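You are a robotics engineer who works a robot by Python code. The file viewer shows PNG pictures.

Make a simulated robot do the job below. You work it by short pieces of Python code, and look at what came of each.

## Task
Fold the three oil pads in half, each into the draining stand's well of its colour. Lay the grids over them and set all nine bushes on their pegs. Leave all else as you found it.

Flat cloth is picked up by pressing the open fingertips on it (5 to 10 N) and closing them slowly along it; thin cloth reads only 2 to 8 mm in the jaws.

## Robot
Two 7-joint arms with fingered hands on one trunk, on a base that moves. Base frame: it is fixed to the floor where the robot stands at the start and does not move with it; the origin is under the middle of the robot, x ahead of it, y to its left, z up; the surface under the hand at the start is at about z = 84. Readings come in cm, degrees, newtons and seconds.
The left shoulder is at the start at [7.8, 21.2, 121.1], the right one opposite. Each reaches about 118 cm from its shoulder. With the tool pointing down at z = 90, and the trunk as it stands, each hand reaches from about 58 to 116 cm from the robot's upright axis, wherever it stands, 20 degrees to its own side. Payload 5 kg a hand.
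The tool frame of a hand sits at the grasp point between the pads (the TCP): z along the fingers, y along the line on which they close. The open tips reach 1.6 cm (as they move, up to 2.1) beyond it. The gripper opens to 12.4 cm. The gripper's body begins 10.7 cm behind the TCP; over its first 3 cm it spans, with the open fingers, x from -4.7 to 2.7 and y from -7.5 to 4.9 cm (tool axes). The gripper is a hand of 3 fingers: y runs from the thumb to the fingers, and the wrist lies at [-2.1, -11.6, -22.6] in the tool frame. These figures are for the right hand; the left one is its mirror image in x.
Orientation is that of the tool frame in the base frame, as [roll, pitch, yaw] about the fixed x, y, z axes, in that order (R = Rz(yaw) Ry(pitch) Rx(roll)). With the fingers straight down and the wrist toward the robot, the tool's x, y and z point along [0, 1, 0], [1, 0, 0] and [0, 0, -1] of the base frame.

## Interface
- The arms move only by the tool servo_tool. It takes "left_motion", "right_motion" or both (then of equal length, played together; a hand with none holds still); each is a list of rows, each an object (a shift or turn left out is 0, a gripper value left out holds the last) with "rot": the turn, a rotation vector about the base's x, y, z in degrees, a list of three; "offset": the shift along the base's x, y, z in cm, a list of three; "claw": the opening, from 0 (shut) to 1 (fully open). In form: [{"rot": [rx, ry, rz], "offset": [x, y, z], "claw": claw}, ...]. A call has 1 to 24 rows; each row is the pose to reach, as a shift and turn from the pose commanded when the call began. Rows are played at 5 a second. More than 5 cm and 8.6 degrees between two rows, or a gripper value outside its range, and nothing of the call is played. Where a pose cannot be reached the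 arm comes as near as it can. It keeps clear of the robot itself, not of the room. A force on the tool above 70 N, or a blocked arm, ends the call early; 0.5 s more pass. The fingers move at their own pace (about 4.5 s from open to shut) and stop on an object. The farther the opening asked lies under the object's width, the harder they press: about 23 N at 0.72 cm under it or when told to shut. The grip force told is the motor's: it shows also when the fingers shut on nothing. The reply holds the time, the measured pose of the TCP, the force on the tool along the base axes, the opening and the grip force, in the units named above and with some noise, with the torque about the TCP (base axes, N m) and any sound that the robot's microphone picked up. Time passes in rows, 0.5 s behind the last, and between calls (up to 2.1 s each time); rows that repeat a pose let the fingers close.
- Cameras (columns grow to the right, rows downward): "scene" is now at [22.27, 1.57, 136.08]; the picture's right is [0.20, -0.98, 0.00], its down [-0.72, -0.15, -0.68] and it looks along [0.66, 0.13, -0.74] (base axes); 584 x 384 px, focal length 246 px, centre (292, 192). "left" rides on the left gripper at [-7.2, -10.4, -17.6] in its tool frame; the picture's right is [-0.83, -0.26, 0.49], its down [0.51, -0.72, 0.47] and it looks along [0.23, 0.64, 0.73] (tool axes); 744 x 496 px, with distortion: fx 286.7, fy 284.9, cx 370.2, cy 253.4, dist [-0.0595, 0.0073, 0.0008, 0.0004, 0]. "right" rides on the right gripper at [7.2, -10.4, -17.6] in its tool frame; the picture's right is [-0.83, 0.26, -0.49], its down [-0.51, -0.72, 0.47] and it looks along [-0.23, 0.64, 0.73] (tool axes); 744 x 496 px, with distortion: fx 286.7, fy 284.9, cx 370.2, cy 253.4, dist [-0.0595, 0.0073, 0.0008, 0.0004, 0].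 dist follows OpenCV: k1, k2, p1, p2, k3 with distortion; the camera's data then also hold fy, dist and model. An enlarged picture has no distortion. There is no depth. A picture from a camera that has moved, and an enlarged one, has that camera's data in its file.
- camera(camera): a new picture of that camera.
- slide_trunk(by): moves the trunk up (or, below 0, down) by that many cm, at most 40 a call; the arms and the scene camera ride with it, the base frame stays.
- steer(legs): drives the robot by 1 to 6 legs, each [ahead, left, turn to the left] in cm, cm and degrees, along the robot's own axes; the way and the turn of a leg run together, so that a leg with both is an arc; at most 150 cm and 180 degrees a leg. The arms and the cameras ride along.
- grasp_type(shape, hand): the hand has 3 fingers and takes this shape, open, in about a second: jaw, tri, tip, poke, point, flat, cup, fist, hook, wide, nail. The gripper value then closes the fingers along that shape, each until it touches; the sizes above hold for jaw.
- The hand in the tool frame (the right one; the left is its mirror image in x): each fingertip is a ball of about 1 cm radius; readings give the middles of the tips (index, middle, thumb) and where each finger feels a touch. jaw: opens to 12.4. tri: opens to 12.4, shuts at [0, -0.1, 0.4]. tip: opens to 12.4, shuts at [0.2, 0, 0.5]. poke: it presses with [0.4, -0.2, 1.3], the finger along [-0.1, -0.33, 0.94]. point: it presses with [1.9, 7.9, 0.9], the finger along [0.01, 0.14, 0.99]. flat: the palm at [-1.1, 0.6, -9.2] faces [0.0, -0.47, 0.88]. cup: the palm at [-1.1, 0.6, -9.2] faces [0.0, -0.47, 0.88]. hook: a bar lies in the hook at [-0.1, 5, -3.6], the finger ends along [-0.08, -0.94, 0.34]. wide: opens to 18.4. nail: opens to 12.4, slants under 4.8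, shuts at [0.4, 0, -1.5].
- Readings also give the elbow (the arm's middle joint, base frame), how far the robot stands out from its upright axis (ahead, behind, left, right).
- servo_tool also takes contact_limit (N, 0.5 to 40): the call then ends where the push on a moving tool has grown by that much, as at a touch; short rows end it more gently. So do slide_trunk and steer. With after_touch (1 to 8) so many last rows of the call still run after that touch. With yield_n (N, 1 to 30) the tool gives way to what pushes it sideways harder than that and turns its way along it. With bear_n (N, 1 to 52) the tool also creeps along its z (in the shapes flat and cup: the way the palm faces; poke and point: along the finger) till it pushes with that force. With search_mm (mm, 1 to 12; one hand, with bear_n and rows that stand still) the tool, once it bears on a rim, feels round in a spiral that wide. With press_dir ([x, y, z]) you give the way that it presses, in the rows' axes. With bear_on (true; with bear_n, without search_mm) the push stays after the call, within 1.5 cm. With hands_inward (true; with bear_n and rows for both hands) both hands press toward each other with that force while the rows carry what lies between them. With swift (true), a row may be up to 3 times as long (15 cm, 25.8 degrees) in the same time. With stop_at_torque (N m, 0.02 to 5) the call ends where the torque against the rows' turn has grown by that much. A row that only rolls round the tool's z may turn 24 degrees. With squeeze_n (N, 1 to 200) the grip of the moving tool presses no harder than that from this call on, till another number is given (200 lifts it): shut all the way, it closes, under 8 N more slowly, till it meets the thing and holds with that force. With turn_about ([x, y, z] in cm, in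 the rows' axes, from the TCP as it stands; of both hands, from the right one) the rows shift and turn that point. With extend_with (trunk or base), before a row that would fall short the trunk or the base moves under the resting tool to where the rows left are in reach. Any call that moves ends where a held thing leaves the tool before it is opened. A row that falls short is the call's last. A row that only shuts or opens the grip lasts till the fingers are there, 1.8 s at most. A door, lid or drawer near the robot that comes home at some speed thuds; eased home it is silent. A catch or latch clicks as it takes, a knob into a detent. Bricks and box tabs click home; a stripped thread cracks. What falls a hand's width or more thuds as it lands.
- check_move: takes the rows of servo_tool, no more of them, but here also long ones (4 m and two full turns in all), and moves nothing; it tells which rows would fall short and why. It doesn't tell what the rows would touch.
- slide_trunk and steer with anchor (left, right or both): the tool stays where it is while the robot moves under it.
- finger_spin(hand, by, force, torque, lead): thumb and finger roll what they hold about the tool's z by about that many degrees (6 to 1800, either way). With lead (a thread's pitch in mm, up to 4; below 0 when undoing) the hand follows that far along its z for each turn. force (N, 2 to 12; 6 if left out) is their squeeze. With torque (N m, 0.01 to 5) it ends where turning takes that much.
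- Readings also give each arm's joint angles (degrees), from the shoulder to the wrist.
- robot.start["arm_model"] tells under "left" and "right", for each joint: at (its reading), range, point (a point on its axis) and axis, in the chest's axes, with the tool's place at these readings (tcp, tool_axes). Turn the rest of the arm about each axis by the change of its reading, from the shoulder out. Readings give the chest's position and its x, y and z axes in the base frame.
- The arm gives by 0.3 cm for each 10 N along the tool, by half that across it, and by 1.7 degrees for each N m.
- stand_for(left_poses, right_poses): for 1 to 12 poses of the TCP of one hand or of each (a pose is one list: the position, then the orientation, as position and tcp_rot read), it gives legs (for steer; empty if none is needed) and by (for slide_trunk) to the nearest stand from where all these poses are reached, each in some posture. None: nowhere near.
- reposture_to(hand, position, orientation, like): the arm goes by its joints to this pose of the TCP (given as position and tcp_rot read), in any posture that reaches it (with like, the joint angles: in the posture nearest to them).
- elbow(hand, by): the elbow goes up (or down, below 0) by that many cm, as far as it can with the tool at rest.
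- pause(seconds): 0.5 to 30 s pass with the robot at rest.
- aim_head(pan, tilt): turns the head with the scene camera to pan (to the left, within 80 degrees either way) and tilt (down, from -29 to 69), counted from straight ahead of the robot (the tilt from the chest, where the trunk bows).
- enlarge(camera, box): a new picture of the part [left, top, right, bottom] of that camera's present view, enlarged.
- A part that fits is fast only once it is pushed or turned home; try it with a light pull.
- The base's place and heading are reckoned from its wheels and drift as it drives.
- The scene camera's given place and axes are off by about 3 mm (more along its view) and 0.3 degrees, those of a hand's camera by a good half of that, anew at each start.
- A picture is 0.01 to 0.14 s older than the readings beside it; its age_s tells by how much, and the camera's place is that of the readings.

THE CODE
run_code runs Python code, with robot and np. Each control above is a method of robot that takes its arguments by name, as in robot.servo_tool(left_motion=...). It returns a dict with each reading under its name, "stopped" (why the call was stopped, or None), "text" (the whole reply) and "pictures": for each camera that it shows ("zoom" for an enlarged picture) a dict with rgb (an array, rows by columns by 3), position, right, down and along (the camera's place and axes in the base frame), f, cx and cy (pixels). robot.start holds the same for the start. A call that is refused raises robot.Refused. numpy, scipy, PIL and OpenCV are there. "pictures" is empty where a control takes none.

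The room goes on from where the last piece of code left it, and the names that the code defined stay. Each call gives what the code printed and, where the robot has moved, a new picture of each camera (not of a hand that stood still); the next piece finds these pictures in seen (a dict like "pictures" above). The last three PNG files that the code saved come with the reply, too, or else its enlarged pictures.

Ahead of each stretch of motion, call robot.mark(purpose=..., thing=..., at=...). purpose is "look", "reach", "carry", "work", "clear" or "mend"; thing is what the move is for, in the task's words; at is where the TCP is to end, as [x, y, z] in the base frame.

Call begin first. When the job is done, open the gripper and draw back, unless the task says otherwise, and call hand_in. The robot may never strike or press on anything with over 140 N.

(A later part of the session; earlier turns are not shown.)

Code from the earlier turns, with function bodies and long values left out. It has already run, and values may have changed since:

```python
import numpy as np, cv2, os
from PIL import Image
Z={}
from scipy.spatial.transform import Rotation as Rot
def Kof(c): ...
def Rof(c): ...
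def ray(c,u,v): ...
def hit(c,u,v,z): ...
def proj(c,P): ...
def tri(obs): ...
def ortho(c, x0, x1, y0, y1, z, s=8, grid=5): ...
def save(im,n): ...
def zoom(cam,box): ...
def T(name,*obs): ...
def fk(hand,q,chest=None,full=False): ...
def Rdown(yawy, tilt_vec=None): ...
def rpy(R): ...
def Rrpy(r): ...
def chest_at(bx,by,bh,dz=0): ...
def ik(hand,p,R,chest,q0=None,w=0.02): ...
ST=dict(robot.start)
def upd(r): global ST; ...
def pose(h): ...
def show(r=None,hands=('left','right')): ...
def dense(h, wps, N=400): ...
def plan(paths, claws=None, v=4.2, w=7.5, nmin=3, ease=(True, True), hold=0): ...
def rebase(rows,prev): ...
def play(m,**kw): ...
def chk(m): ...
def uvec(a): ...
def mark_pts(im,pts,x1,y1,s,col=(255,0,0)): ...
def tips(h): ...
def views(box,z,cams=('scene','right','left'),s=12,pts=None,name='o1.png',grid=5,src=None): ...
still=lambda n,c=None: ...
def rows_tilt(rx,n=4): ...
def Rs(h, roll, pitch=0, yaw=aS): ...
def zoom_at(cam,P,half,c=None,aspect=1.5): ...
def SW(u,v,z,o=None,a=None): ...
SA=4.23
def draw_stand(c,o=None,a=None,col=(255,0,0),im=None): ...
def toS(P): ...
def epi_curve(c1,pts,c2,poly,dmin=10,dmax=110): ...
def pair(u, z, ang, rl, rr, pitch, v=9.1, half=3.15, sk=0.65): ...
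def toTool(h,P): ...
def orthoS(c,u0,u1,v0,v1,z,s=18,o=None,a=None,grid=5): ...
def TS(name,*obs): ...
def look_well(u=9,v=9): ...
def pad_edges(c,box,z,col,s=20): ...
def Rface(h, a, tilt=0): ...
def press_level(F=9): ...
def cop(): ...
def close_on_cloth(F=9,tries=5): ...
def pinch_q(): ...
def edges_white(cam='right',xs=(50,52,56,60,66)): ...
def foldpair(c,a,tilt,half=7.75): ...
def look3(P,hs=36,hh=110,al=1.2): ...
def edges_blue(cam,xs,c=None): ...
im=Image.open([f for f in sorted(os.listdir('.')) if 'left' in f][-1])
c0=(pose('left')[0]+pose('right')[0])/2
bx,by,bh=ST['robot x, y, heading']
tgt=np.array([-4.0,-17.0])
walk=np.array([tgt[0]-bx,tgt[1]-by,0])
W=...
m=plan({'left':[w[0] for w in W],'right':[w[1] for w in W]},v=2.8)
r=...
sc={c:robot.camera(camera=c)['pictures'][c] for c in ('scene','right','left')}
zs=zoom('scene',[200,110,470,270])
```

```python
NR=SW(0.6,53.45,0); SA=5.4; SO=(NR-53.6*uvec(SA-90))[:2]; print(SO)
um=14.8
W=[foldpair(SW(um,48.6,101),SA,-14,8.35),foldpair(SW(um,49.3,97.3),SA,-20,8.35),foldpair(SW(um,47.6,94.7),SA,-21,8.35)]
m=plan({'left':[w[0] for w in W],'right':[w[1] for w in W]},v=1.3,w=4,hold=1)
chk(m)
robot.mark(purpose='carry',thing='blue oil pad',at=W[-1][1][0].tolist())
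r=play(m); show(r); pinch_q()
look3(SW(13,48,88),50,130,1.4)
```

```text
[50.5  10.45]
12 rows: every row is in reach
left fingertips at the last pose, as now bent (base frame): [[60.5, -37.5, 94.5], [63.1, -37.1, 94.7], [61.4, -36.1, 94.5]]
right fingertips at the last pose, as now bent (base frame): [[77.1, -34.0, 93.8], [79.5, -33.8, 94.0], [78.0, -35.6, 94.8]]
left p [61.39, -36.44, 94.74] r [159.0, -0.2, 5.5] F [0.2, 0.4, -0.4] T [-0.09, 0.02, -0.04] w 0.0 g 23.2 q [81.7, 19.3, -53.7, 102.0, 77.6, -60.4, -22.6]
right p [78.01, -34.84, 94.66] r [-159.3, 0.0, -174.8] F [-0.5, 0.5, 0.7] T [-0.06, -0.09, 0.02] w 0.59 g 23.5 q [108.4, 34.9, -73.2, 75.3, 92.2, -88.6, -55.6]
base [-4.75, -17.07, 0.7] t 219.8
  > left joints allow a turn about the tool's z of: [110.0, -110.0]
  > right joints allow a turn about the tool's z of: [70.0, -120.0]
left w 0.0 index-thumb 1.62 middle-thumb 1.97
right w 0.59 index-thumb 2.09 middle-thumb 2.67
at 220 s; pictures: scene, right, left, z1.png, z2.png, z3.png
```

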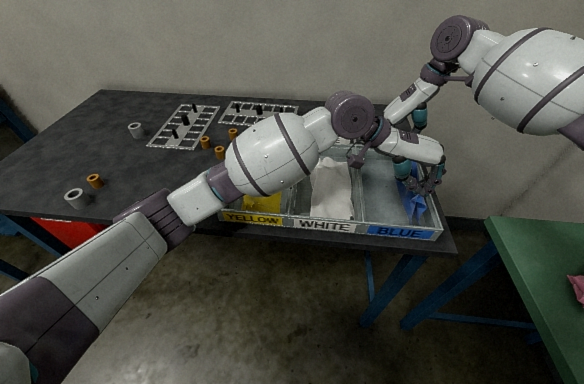

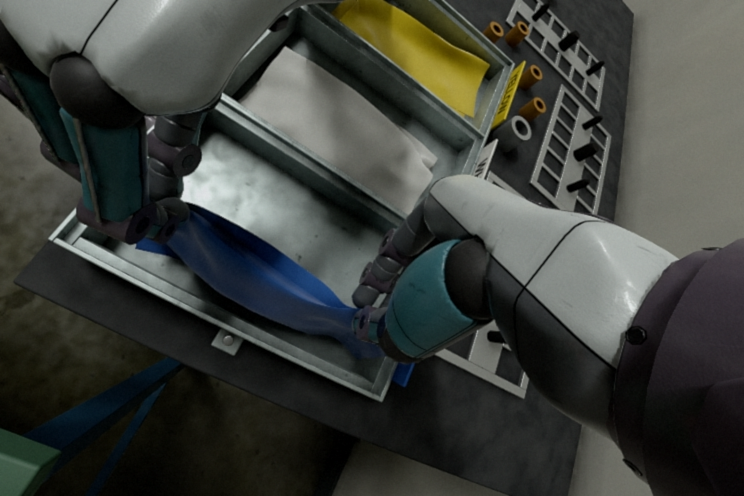

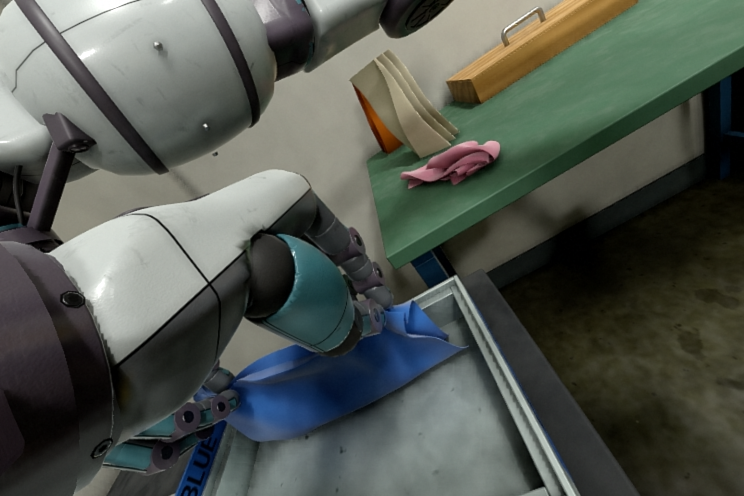

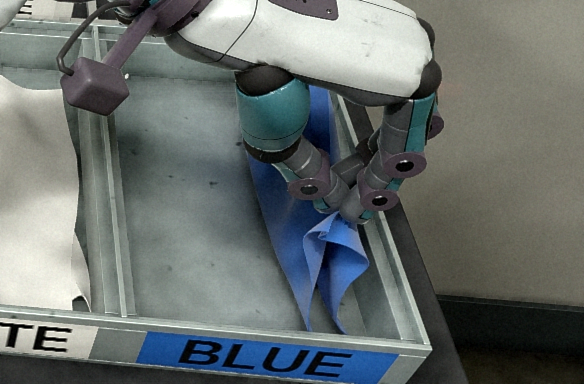

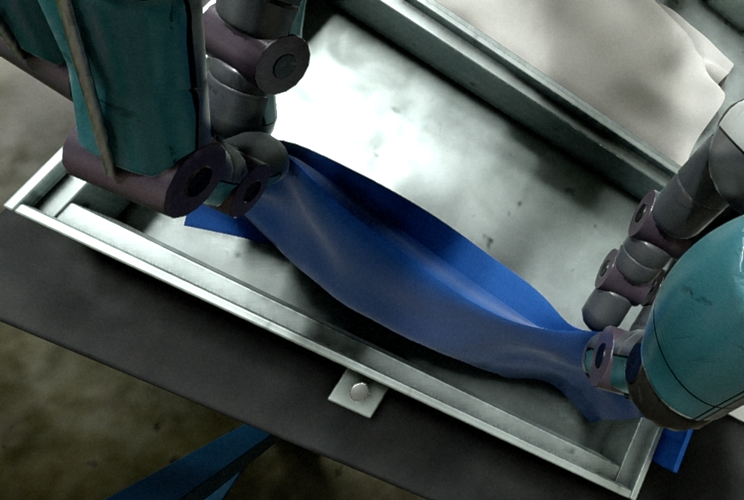

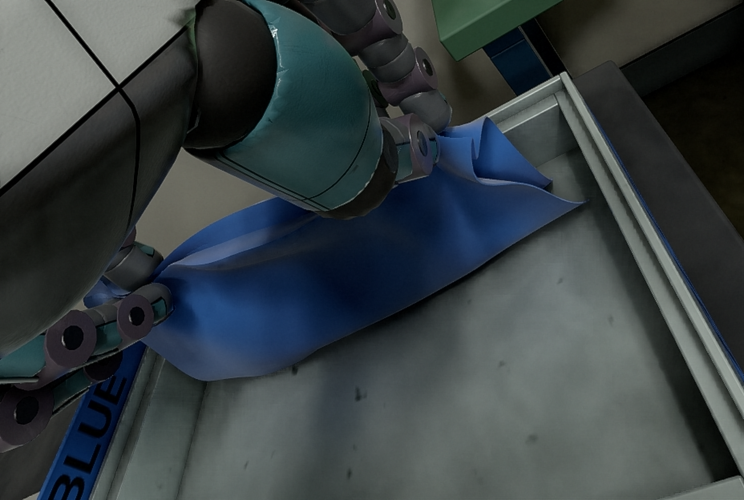

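```python
W=[foldpair(SW(um,45.2,93.3),SA,-22,8.35),foldpair(SW(um,43.4,90.8),SA,-20,8.4),foldpair(SW(um,42.8,88.0),SA,-16,8.4)]
m=plan({'left':[w[0] for w in W],'right':[w[1] for w in W]},v=1.2,w=4,hold=1)
robot.mark(purpose='carry',thing='blue oil pad',at=W[-1][1][0].tolist())
r=play(m,contact_limit=8); show(r); pinch_q()
look3(SW(13,46,86),50,130,1.5)
sc={c:robot.camera(camera=c)['pictures'][c] for c in ('scene','right','left')}
save(cv2.convertScaleAbs(np.hstack([orthoS(c,-2,31,34,56,84.6,s=18) for c in (Z['y1'],sc['right'],Z['y3'])]),alpha=1.3),'o1.png')
```

```text
left p [60.88, -31.57, 87.94] r [163.8, 0.3, 5.5] F [0.1, 0.4, 0.0] T [-0.07, 0.01, -0.01] w 0.0 g 22.8 q [78.5, 23.9, -55.5, 102.5, 77.5, -60.9, -26.1]
right p [77.59, -30.0, 88.04] r [-163.6, 0.0, -174.4] F [-0.6, 0.4, 0.2] T [-0.04, -0.11, 0.0] w 0.59 g 23.4 q [103.3, 32.4, -73.2, 74.7, 91.9, -82.3, -55.7]
base [-4.75, -17.07, 0.7] t 224.2
  > left joints allow a turn about the tool's z of: [110.0, -110.0]
  > right joints allow a turn about the tool's z of: [70.0, -120.0]
left w 0.0 index-thumb 1.62 middle-thumb 1.97
right w 0.59 index-thumb 2.09 middle-thumb 2.67
at 224 s; pictures: scene, right, left, z2.png, z3.png, o1.png
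```

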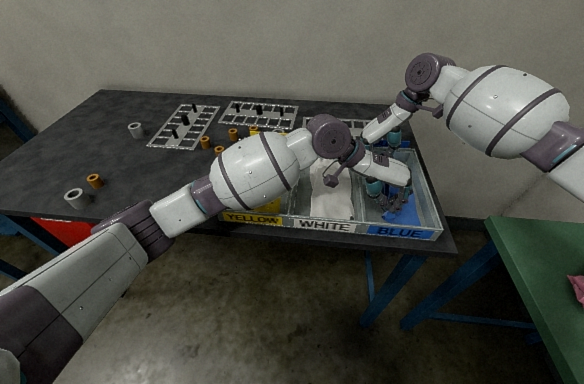

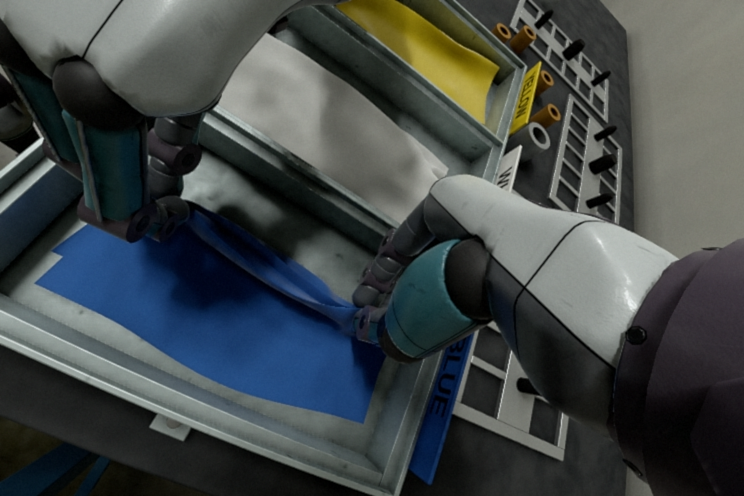

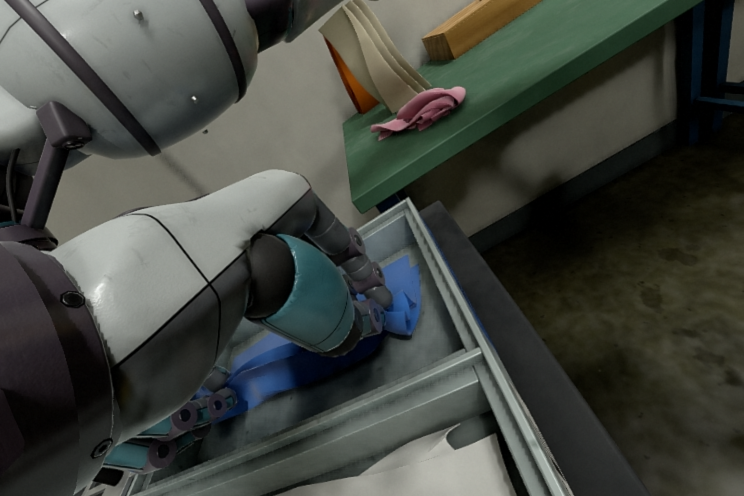

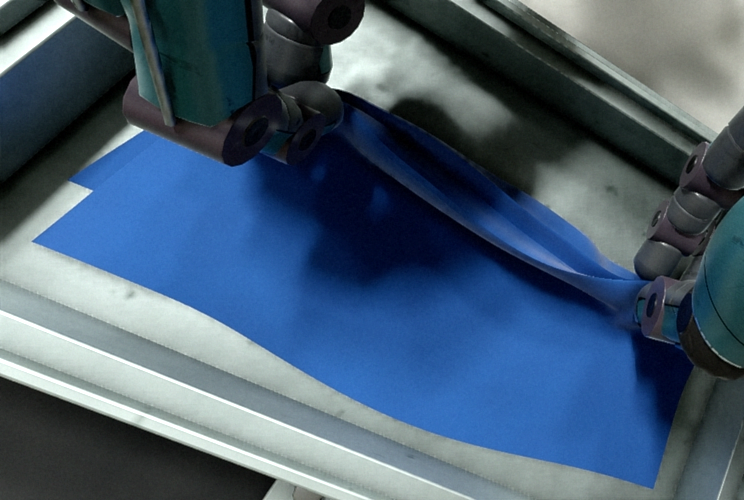

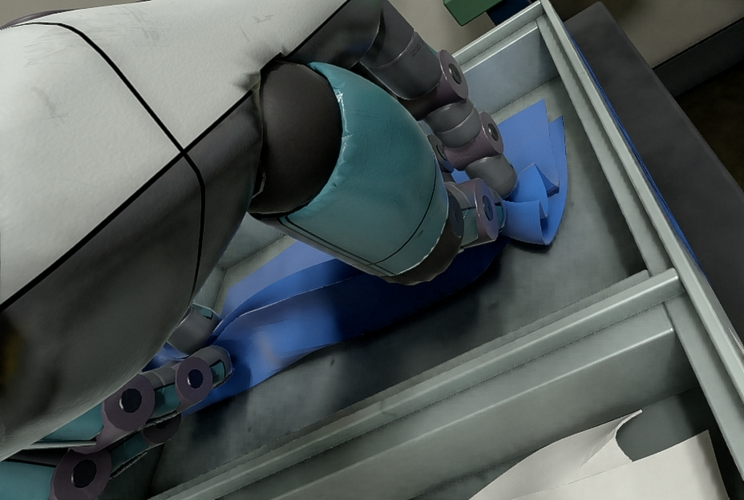

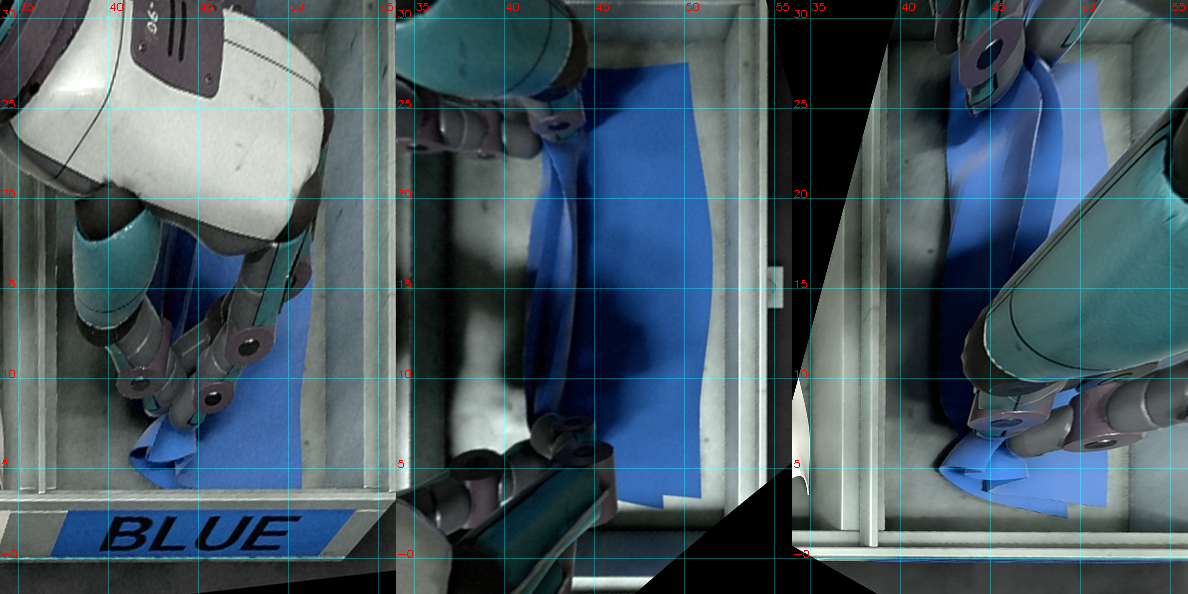

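```python
robot.mark(purpose='clear',thing='blue oil pad',at=SW(23.5,39,99).tolist())
rel=[{'claw':0.1,'offset':[0,0.1,0.1]},{'claw':0.2,'offset':[0,0.3,0.3]},{'claw':0.25,'offset':[0,0.5,0.6]},{'claw':0.25,'offset':[0,0.7,0.9]}]
r=upd(robot.servo_tool(left_motion=rel,right_motion=rel)); show(r)
m=plan({'left':[(SW(6.4,40.6,92.5),None),(SW(6.4,36,100),Rface('left',SA,-4))],'right':[(SW(23.2,40.8,92.5),None),(SW(24,39,100),Rface('right',SA,-4))]},v=2.2,w=4,claws={'left':0.3,'right':0.3})
r=play(m); show(r)
Z['y1']=zoom_at('scene',SW(14,45,86),50); Z['y2']=zoom_at('right',SW(14,45,85),120); Z['y3']=zoom_at('left',SW(12,45,85),100)
save(cv2.convertScaleAbs(Z['y2']['rgb'],alpha=1.4),'z2.png');save(cv2.convertScaleAbs(Z['y3']['rgb'],alpha=1.3),'z3.png')
save(cv2.convertScaleAbs(np.hstack([orthoS(c,-2,31,34,56,84.6,s=18) for c in (Z['y1'],Z['y2'],Z['y3'])]),alpha=1.3),'o1.png')
```

```text
left p [60.86, -30.84, 88.84] r [163.8, 0.3, 5.5] F [0.2, 0.2, 0.0] T [-0.02, 0.03, -0.02] w 2.87 g 0.1 q [78.8, 24.6, -54.9, 103.3, 78.2, -61.5, -25.9]
right p [77.59, -29.26, 88.86] r [-163.6, 0.0, -174.4] F [-0.4, 0.3, 0.1] T [-0.03, -0.07, 0.0] w 2.97 g 0.1 q [103.8, 31.9, -73.0, 74.8, 91.9, -82.8, -55.0]
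base [-4.75, -17.07, 0.7] t 225.5
  > left joints allow a turn about the tool's z of: [110.0, -110.0]
  > right joints allow a turn about the tool's z of: [70.0, -120.0]
left p [60.27, -24.81, 100.01] r [176.3, -0.1, 5.4] F [0.1, 0.4, -0.2] T [-0.08, 0.03, -0.01] w 3.53 g 0.0 q [91.4, 26.9, -54.0, 107.1, 82.4, -78.0, -16.1]
right p [78.03, -26.2, 100.06] r [-176.1, 0.1, -174.6] F [-0.2, 0.0, 0.0] T [0.01, -0.04, -0.01] w 3.67 g 0.1 q [106.7, 31.6, -65.2, 73.7, 101.6, -85.1, -54.8]
base [-4.75, -17.07, 0.7] t 227.8
  > left joints allow a turn about the tool's z of: [160.0, -170.0]
  > right joints allow a turn about the tool's z of: [230.0, -110.0]
at 228 s; pictures: scene, right, left, z2.png, z3.png, o1.png
```

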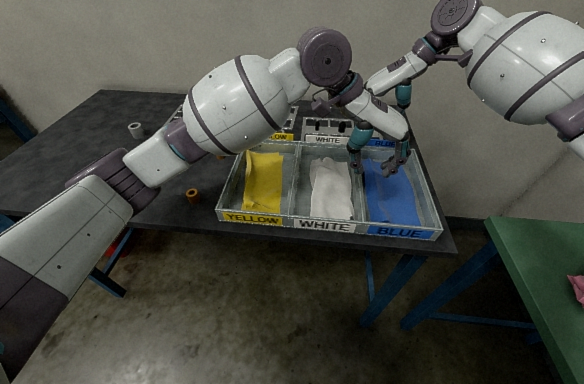

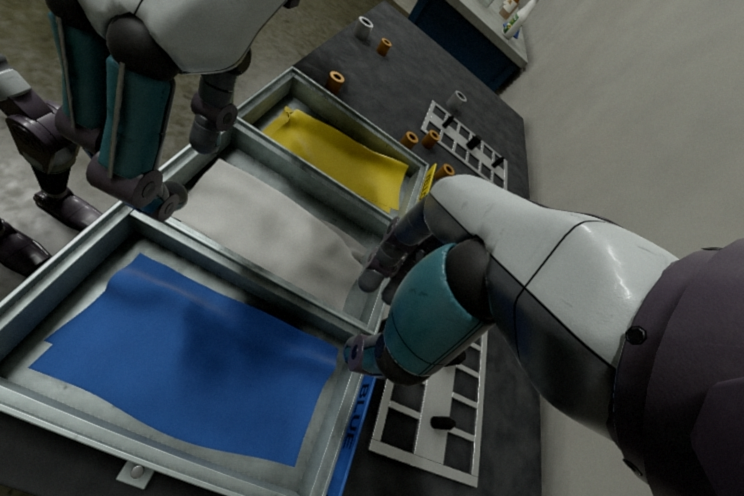

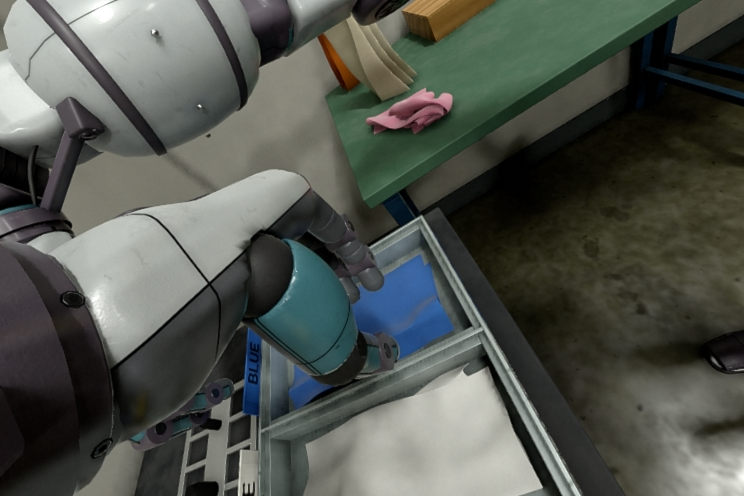

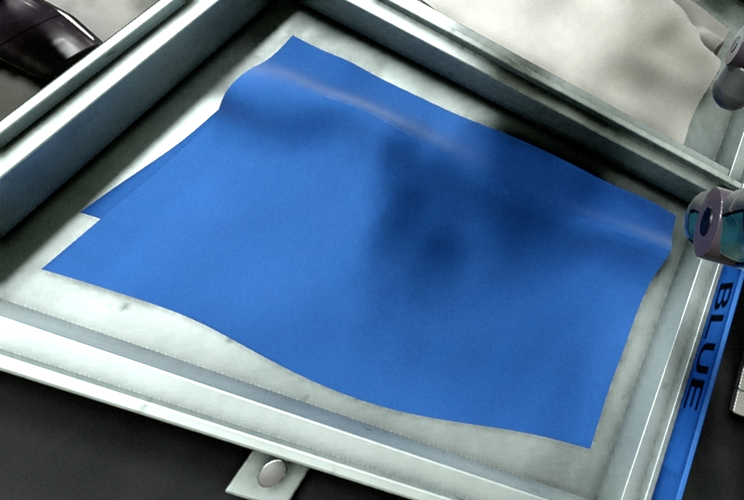

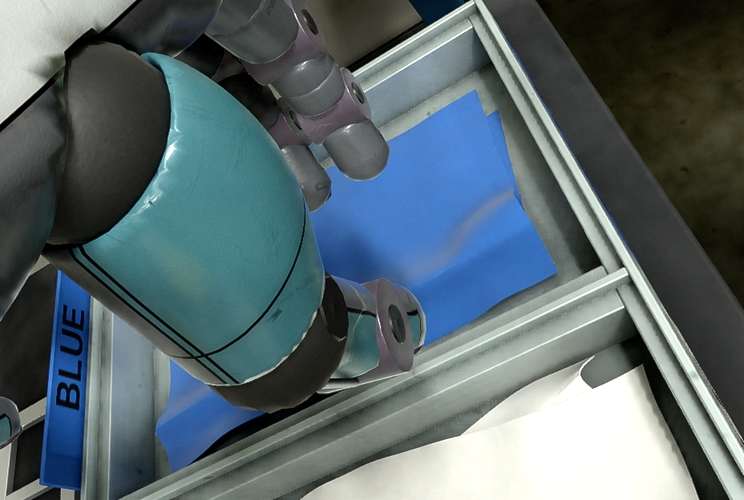

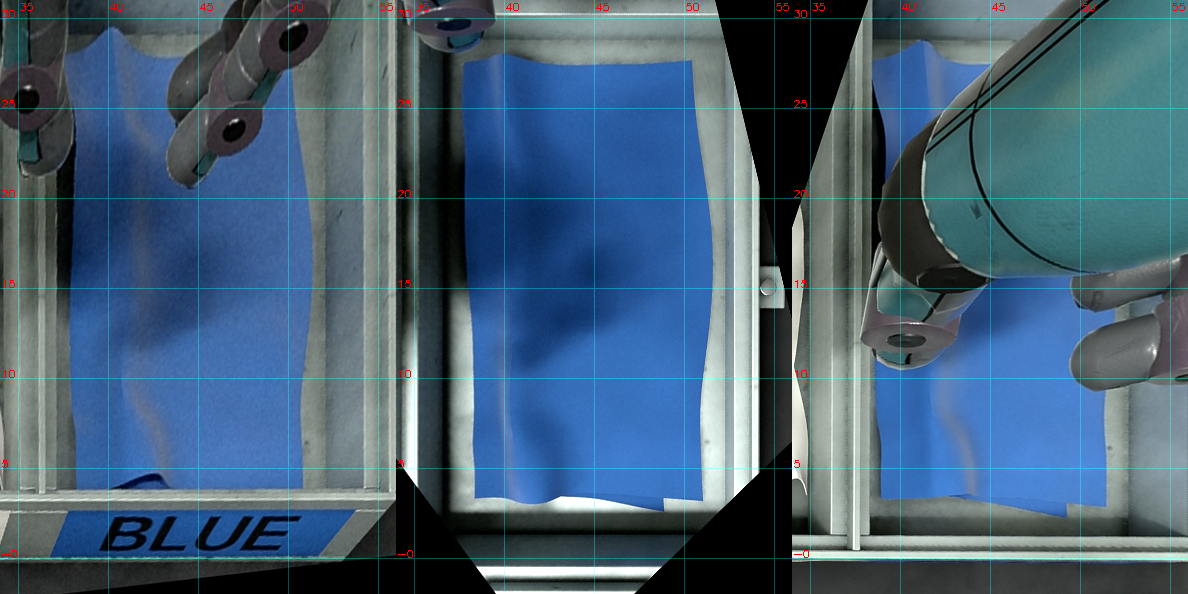

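```python
bx,by,bh=ST['robot x, y, heading']
wl=Rot.from_euler('z',-bh,degrees=True).apply([4.5-bx,2.0-by,0])
robot.mark(purpose='reach',thing='grids',at=(pose('right')[0]+[4.5-bx,2.0-by,0]).tolist())
r=upd(robot.steer(legs=[[float(wl[0]),float(wl[1]),0]])); show(r)
sc={c:robot.camera(camera=c)['pictures'][c] for c in ('scene','right','left')}
views((70,118,-40,55),84.8,cams=('scene',),s=12,src=sc,name='o1.png')
views((70,118,-40,55),84.8,cams=('right',),s=12,src=sc,name='o2.png')
views((70,118,-40,55),84.8,cams=('left',),s=12,src=sc,name='o3.png')
```

```text
left p [69.58, -5.05, 99.99] r [176.3, -0.1, 5.8] F [-0.1, 0.2, -0.4] T [-0.07, -0.02, 0.02] w 3.53 g 0.0 q [92.0, 27.2, -54.5, 107.1, 82.7, -77.6, -16.0]
right p [87.36, -6.24, 99.98] r [-176.1, 0.0, -174.2] F [-0.4, 0.2, 0.2] T [-0.02, -0.07, -0.01] w 3.67 g 0.0 q [107.5, 31.8, -66.4, 73.6, 102.5, -84.4, -54.8]
base [4.64, 2.29, 1.2] t 230.5
at 230 s; pictures: scene, right, left, o1.png, o2.png, o3.png
```

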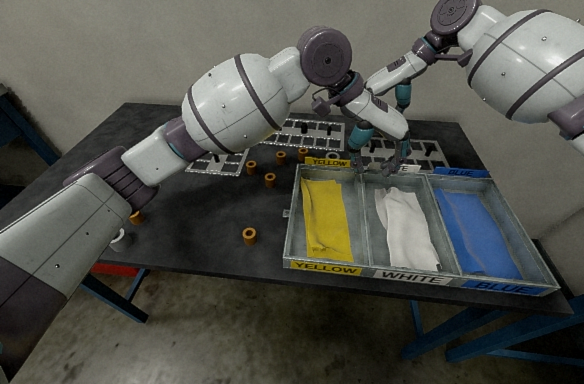

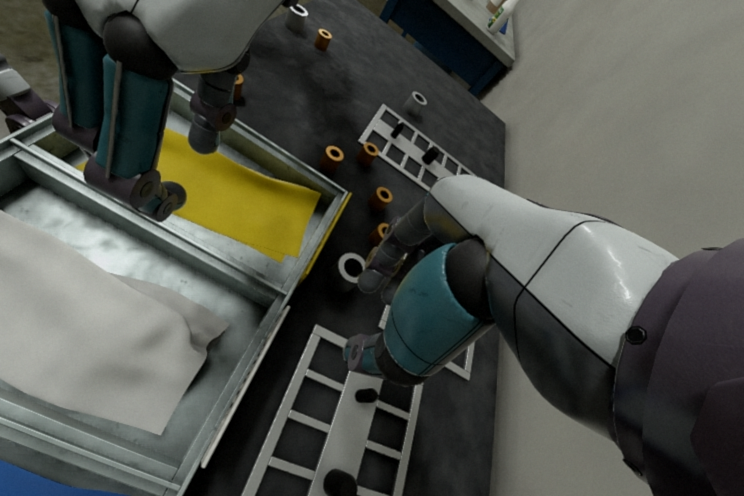

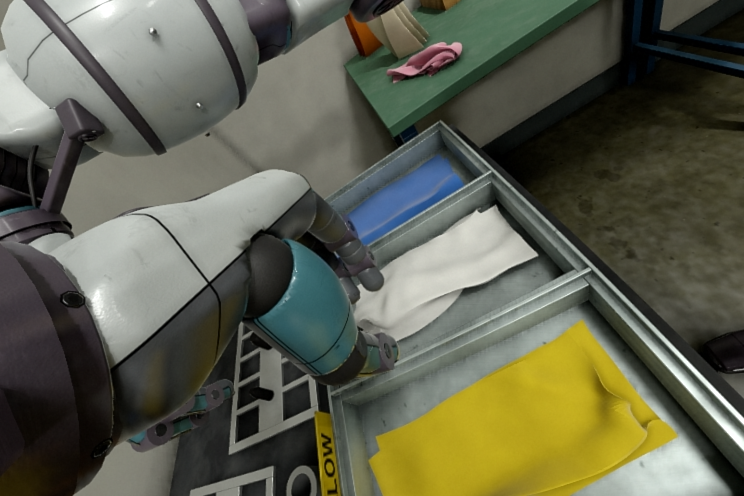

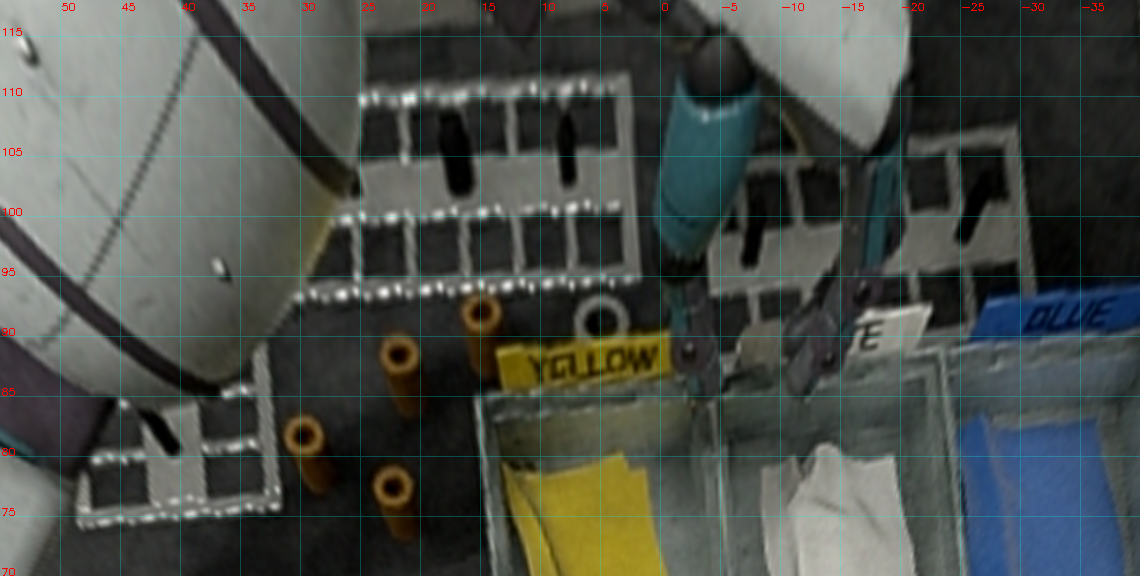

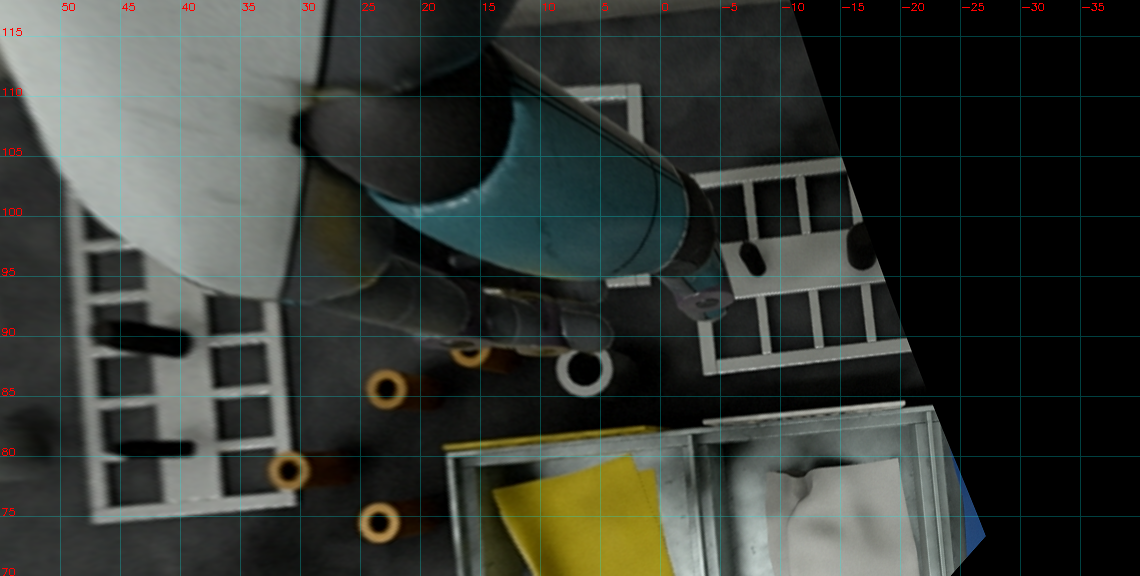

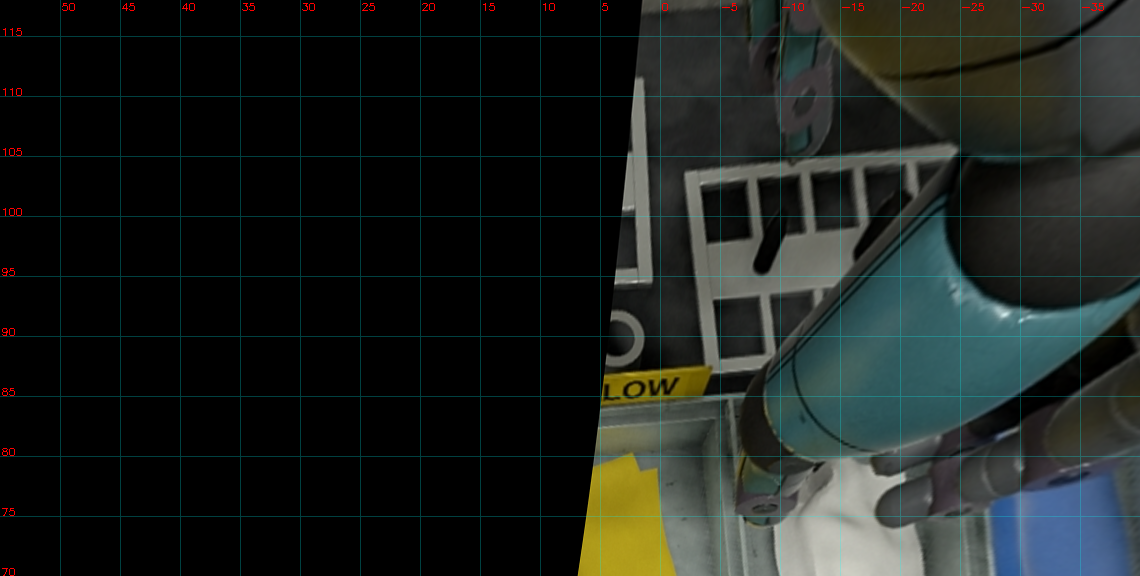

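```python
def grip_pose(h,c,z,head):
    R=Rdown(head); off=np.array([0.25 if h=='left' else -0.25,0.15,0])
    return np.array([c[0],c[1],z])-R@off,R
gC=np.array([96.7,-16.9]); gA=np.array([89.5,40.5])
pR_,RR_=grip_pose('right',gC,93,6.5); pL_,RL_=grip_pose('left',gA,93,-40)
m=plan({'left':[(pL_+[-4,-9,6],Rdown(-48)),(pL_,RL_)],'right':[(pR_+[-2,2,5],Rdown(25)),(pR_,RR_)]},v=4.2,w=7.5,claws={'left':0.48,'right':0.48})
chk(m)
robot.mark(purpose='reach',thing='grids',at=[gC[0],gC[1],87])
r=play(m); show(r)
Z['cR']=zoom_at('right',[*gC,86],70); Z['cL']=zoom_at('left',[*gA,86],70)
```

```text
15 rows: every row is in reach
left fingertips at the last pose, as now bent (base frame): [[90.8, 38.0, 92.5], [92.4, 39.8, 92.5], [87.0, 42.2, 92.6]]
right fingertips at the last pose, as now bent (base frame): [[99.2, -15.5, 92.5], [99.5, -18.0, 92.5], [93.5, -17.1, 92.7]]
left p [89.2, 40.28, 93.07] r [179.9, 0.1, 49.7] F [-0.2, 0.2, 0.0] T [-0.05, -0.03, 0.0] w 5.63 g 0.1 q [86.3, 50.6, -44.0, 80.6, 80.6, -70.3, -23.4]
right p [96.52, -16.8, 93.09] r [-180.0, -0.1, 96.3] F [0.2, -0.2, 0.3] T [0.02, 0.04, 0.02] w 5.84 g 0.0 q [104.3, 41.3, -73.6, 84.6, 55.5, -65.6, 39.9]
base [4.64, 2.3, 1.2] t 233.9
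  > left joints allow a turn about the tool's z of: [130.0, -200.0]
  > right joints allow a turn about the tool's z of: [140.0, -110.0]
at 234 s; pictures: scene, right, left, 454_zoom.png, 456_zoom.png
```

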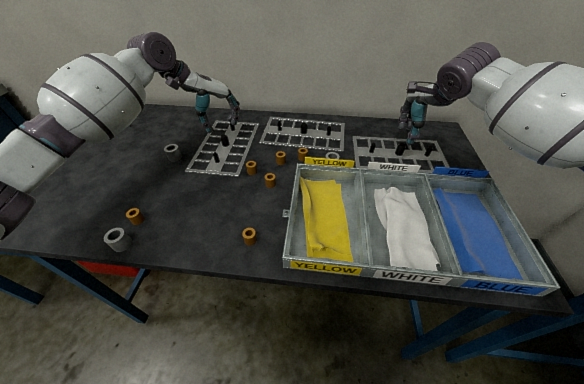

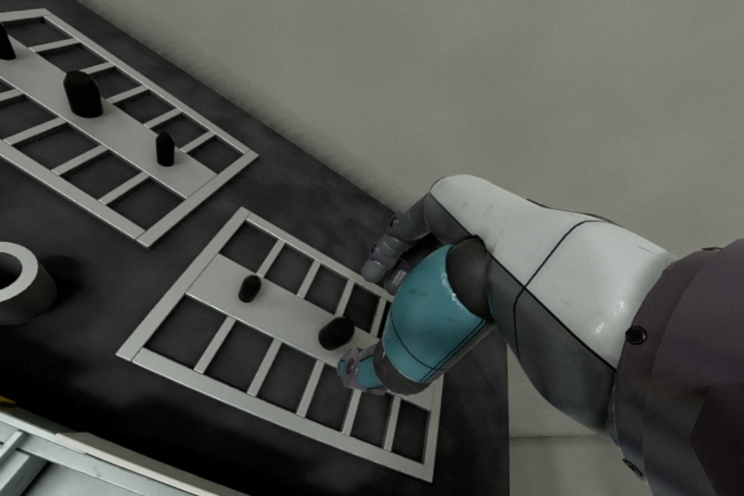

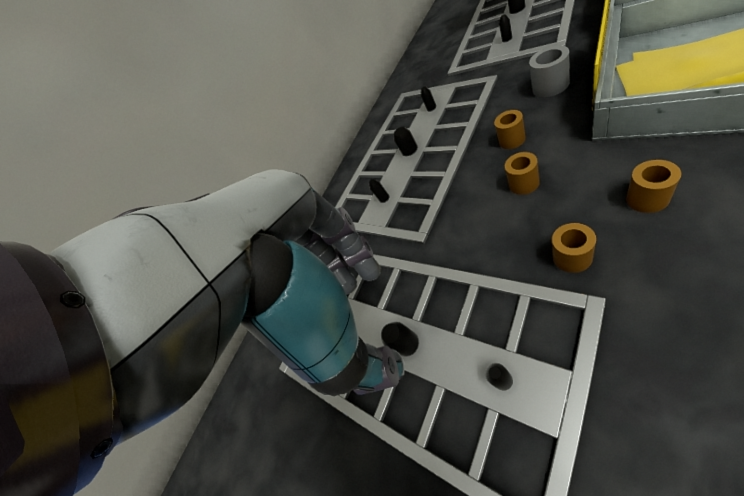

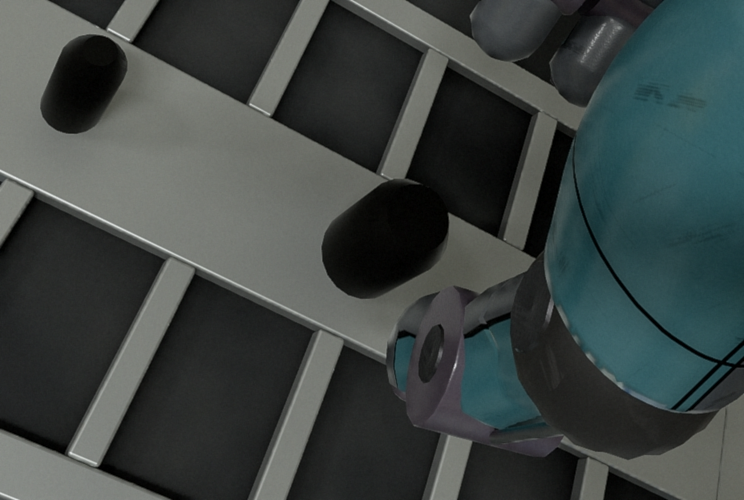

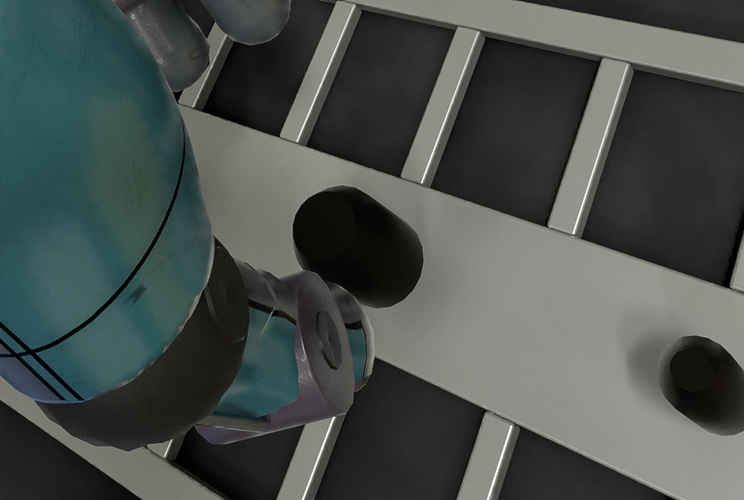

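```python
sc={c:robot.camera(camera=c)['pictures'][c] for c in ('scene','right','left')}
GR=dict(sc)
save(np.hstack([orthoS(sc['right'],-11,11,-17,17,84.7,s=26,o=gC,a=6.5,grid=1)]),'o1.png')
save(np.hstack([orthoS(sc['left'],-11,11,-17,17,84.7,s=26,o=gA,a=95,grid=1)]),'o2.png')
Z['st1']=zoom('scene',[275,150,445,290]); Z['st2']=zoom('scene',[400,155,570,305])
save(np.hstack([orthoS(Z['st1'],-3,33,-4,33,89.1,s=18),orthoS(Z['st2'],-3,33,25,57,89.1,s=18)]),'o3.png')
```

```text
at 234 s; pictures: o1.png, o2.png, o3.png
```

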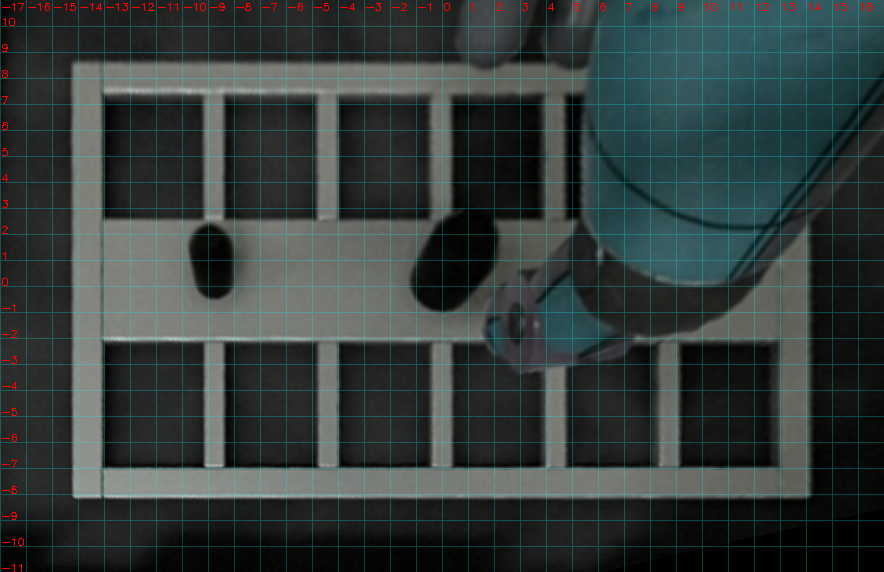

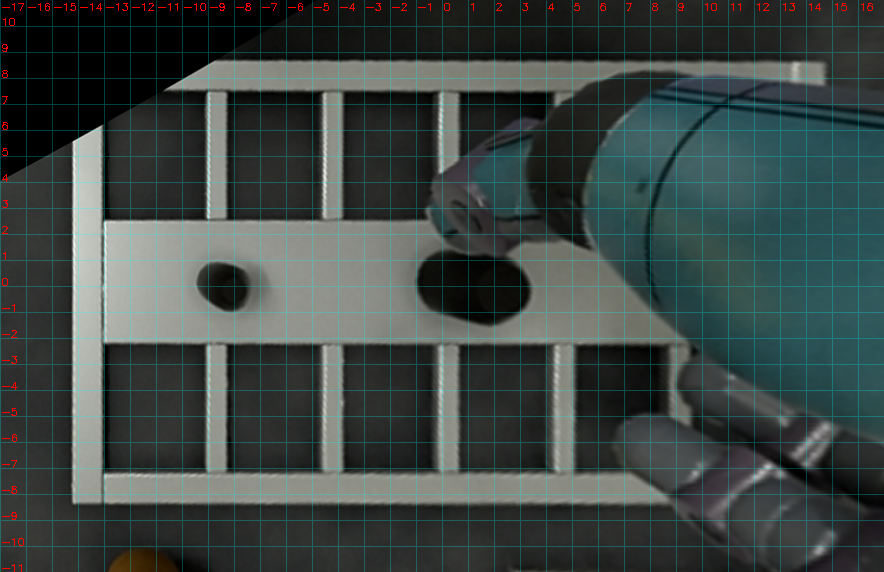

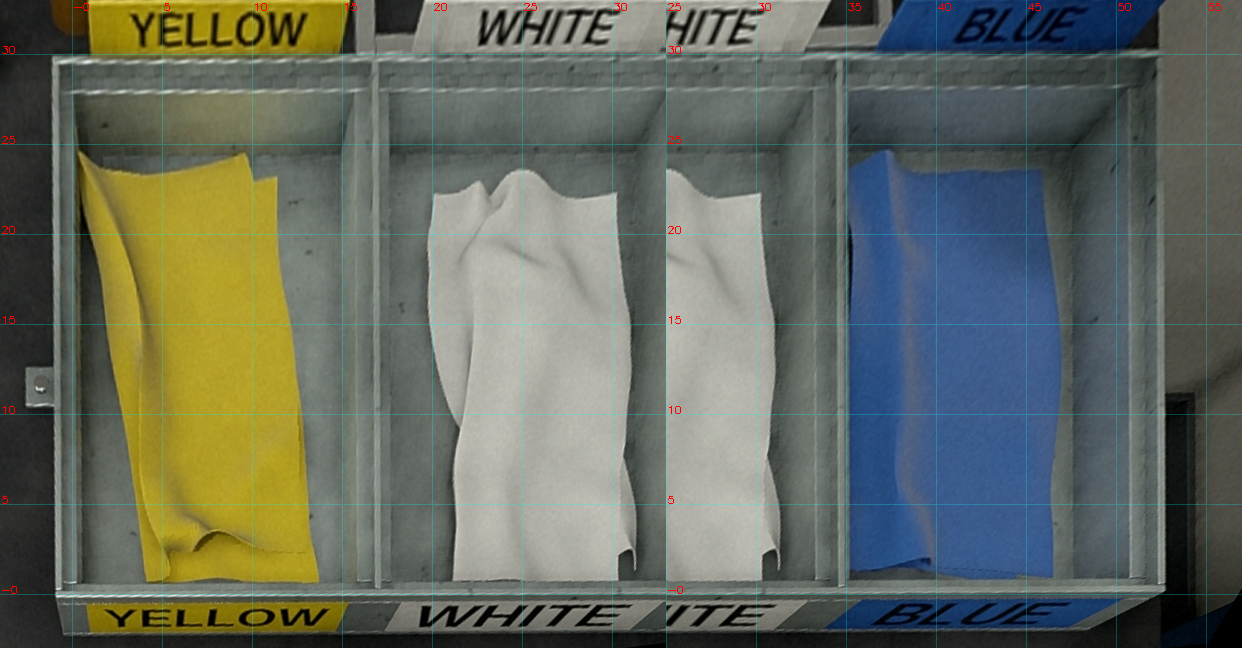

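```python
gC=np.array([97.05,-16.86]); gA=np.array([89.64,40.68])
pR_,RR_=grip_pose('right',gC,86.75,6.5); pL_,RL_=grip_pose('left',gA,87.15,-40)
m=plan({'left':[(pL_+[0,0,3],RL_),(pL_,RL_)],'right':[(pR_+[0,0,3],RR_),(pR_,RR_)]},v=2.0,claws={'left':(0.45,0.33,0.4,1),'right':(0.47,0.33,0.4,1)})
robot.mark(purpose='reach',thing='grids',at=pR_.tolist())
r=play(m); show(r)
r=upd(robot.servo_tool(left_motion=[{'claw':0.0}]*2,right_motion=[{'claw':0.0}]*2)); show(r)
print(r['text'])
save(zoom_at('right',[*gC,86],70)['rgb'],'z1.png'); save(zoom_at('left',[*gA,86],70)['rgb'],'z2.png')
```

```text
left p [89.34, 40.63, 87.15] r [179.9, 0.0, 50.2] F [0.2, 0.5, 0.0] T [-0.07, 0.03, -0.05] w 4.09 g 0.0 q [82.9, 50.3, -45.4, 78.9, 80.2, -65.4, -25.4]
right p [96.85, -16.55, 86.71] r [-179.9, 0.0, 96.8] F [-0.3, 0.0, 0.2] T [0.0, -0.04, 0.01] w 3.95 g 0.1 q [100.5, 40.2, -74.9, 82.3, 52.8, -60.9, 40.2]
base [4.64, 2.3, 1.2] t 235.6
  > left joints allow a turn about the tool's z of: [130.0, -200.0]
  > right joints allow a turn about the tool's z of: [140.0, -110.0]
left p [89.37, 40.63, 87.15] r [179.9, 0.0, 50.2] F [-0.3, 0.0, 0.2] T [-0.05, -0.03, -0.02] w 0.28 g 2.8 q [82.9, 50.3, -45.4, 78.9, 80.2, -65.4, -25.4]
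right p [96.87, -16.51, 86.65] r [-180.0, 0.0, 96.9] F [0.8, 0.7, 0.2] T [0.06, -0.09, 0.07] w 1.54 g 16.5 q [100.5, 40.2, -74.9, 82.3, 52.7, -60.7, 40.2]
base [4.64, 2.3, 1.2] t 238.5
  > left_mean force: [0.2, -0.17, -0.05]
  > right_mean force: [0.86, 0.65, 0.28]
  > left joints allow a turn about the tool's z of: [130.0, -200.0]
  > right joints allow a turn about the tool's z of: [140.0, -110.0]
time_s: 238.5
left_position: [89.37, 40.63, 87.15]
left_tcp_rot: [179.9, 0.0, 50.2]
left_contact_force: [-0.3, 0.0, 0.2]
left_mean force: [0.2, -0.17, -0.05]
left_ft_torque: [-0.05, -0.03, -0.02]
left_width: 0.28
left_grasp_force: 2.8
left_shape: jaw
left_fingertips: [[-0.86, 0.54, 0.59], [1.63, 1.81, 0.4], [0.04, -1.03, 0.29]]
left_touch: [-, [2.05, 1.06, 0.39], -]
left_joint angles: [82.9, 50.3, -45.4, 78.9, 80.2, -65.4, -25.4]
left_elbow: [38.88, 59.09, 103.9]
right_position: [96.87, -16.51, 86.65]
right_tcp_rot: [-180.0, 0.0, 96.9]
right_contact_force: [0.8, 0.7, 0.2]
right_mean force: [0.86, 0.65, 0.28]
right_ft_torque: [0.06, -0.09, 0.07]
right_width: 1.54
right_grasp_force: 16.5
right_shape: jaw
right_fingertips: [[0.93, 1.32, 0.49], [-1.66, 1.69, 0.54], [0.0, -1.97, 0.27]]
right_touch: [[0.52, 1.01, 0.55], [-1.16, 1.1, 0.47], [-0.07, -1.19, 0.28]]
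right_joint angles: [100.5, 40.2, -74.9, 82.3, 52.7, -60.7, 40.2]
right_elbow: [50.1, -46.49, 109.61]
left joints allow a turn about the tool's z of: [130.0, -200.0]
right joints allow a turn about the tool's z of: [140.0, -110.0]
trunk travel left (down, up): [-40.7, 15.7]
robot x, y, heading: [4.64, 2.3, 1.2]
stands out: [99.0, 27.0, 66.0, 58.0]
chest position: [10.46, 2.23, 122.16]
chest axes: [[0.8724, 0.0156, -0.4886], [-0.0178, 0.9998, 0.0], [0.4885, 0.0087, 0.8725]]
head pan, tilt: [11.4, 47.5]
at 238 s; pictures: scene, right, left, z1.png, z2.png
```

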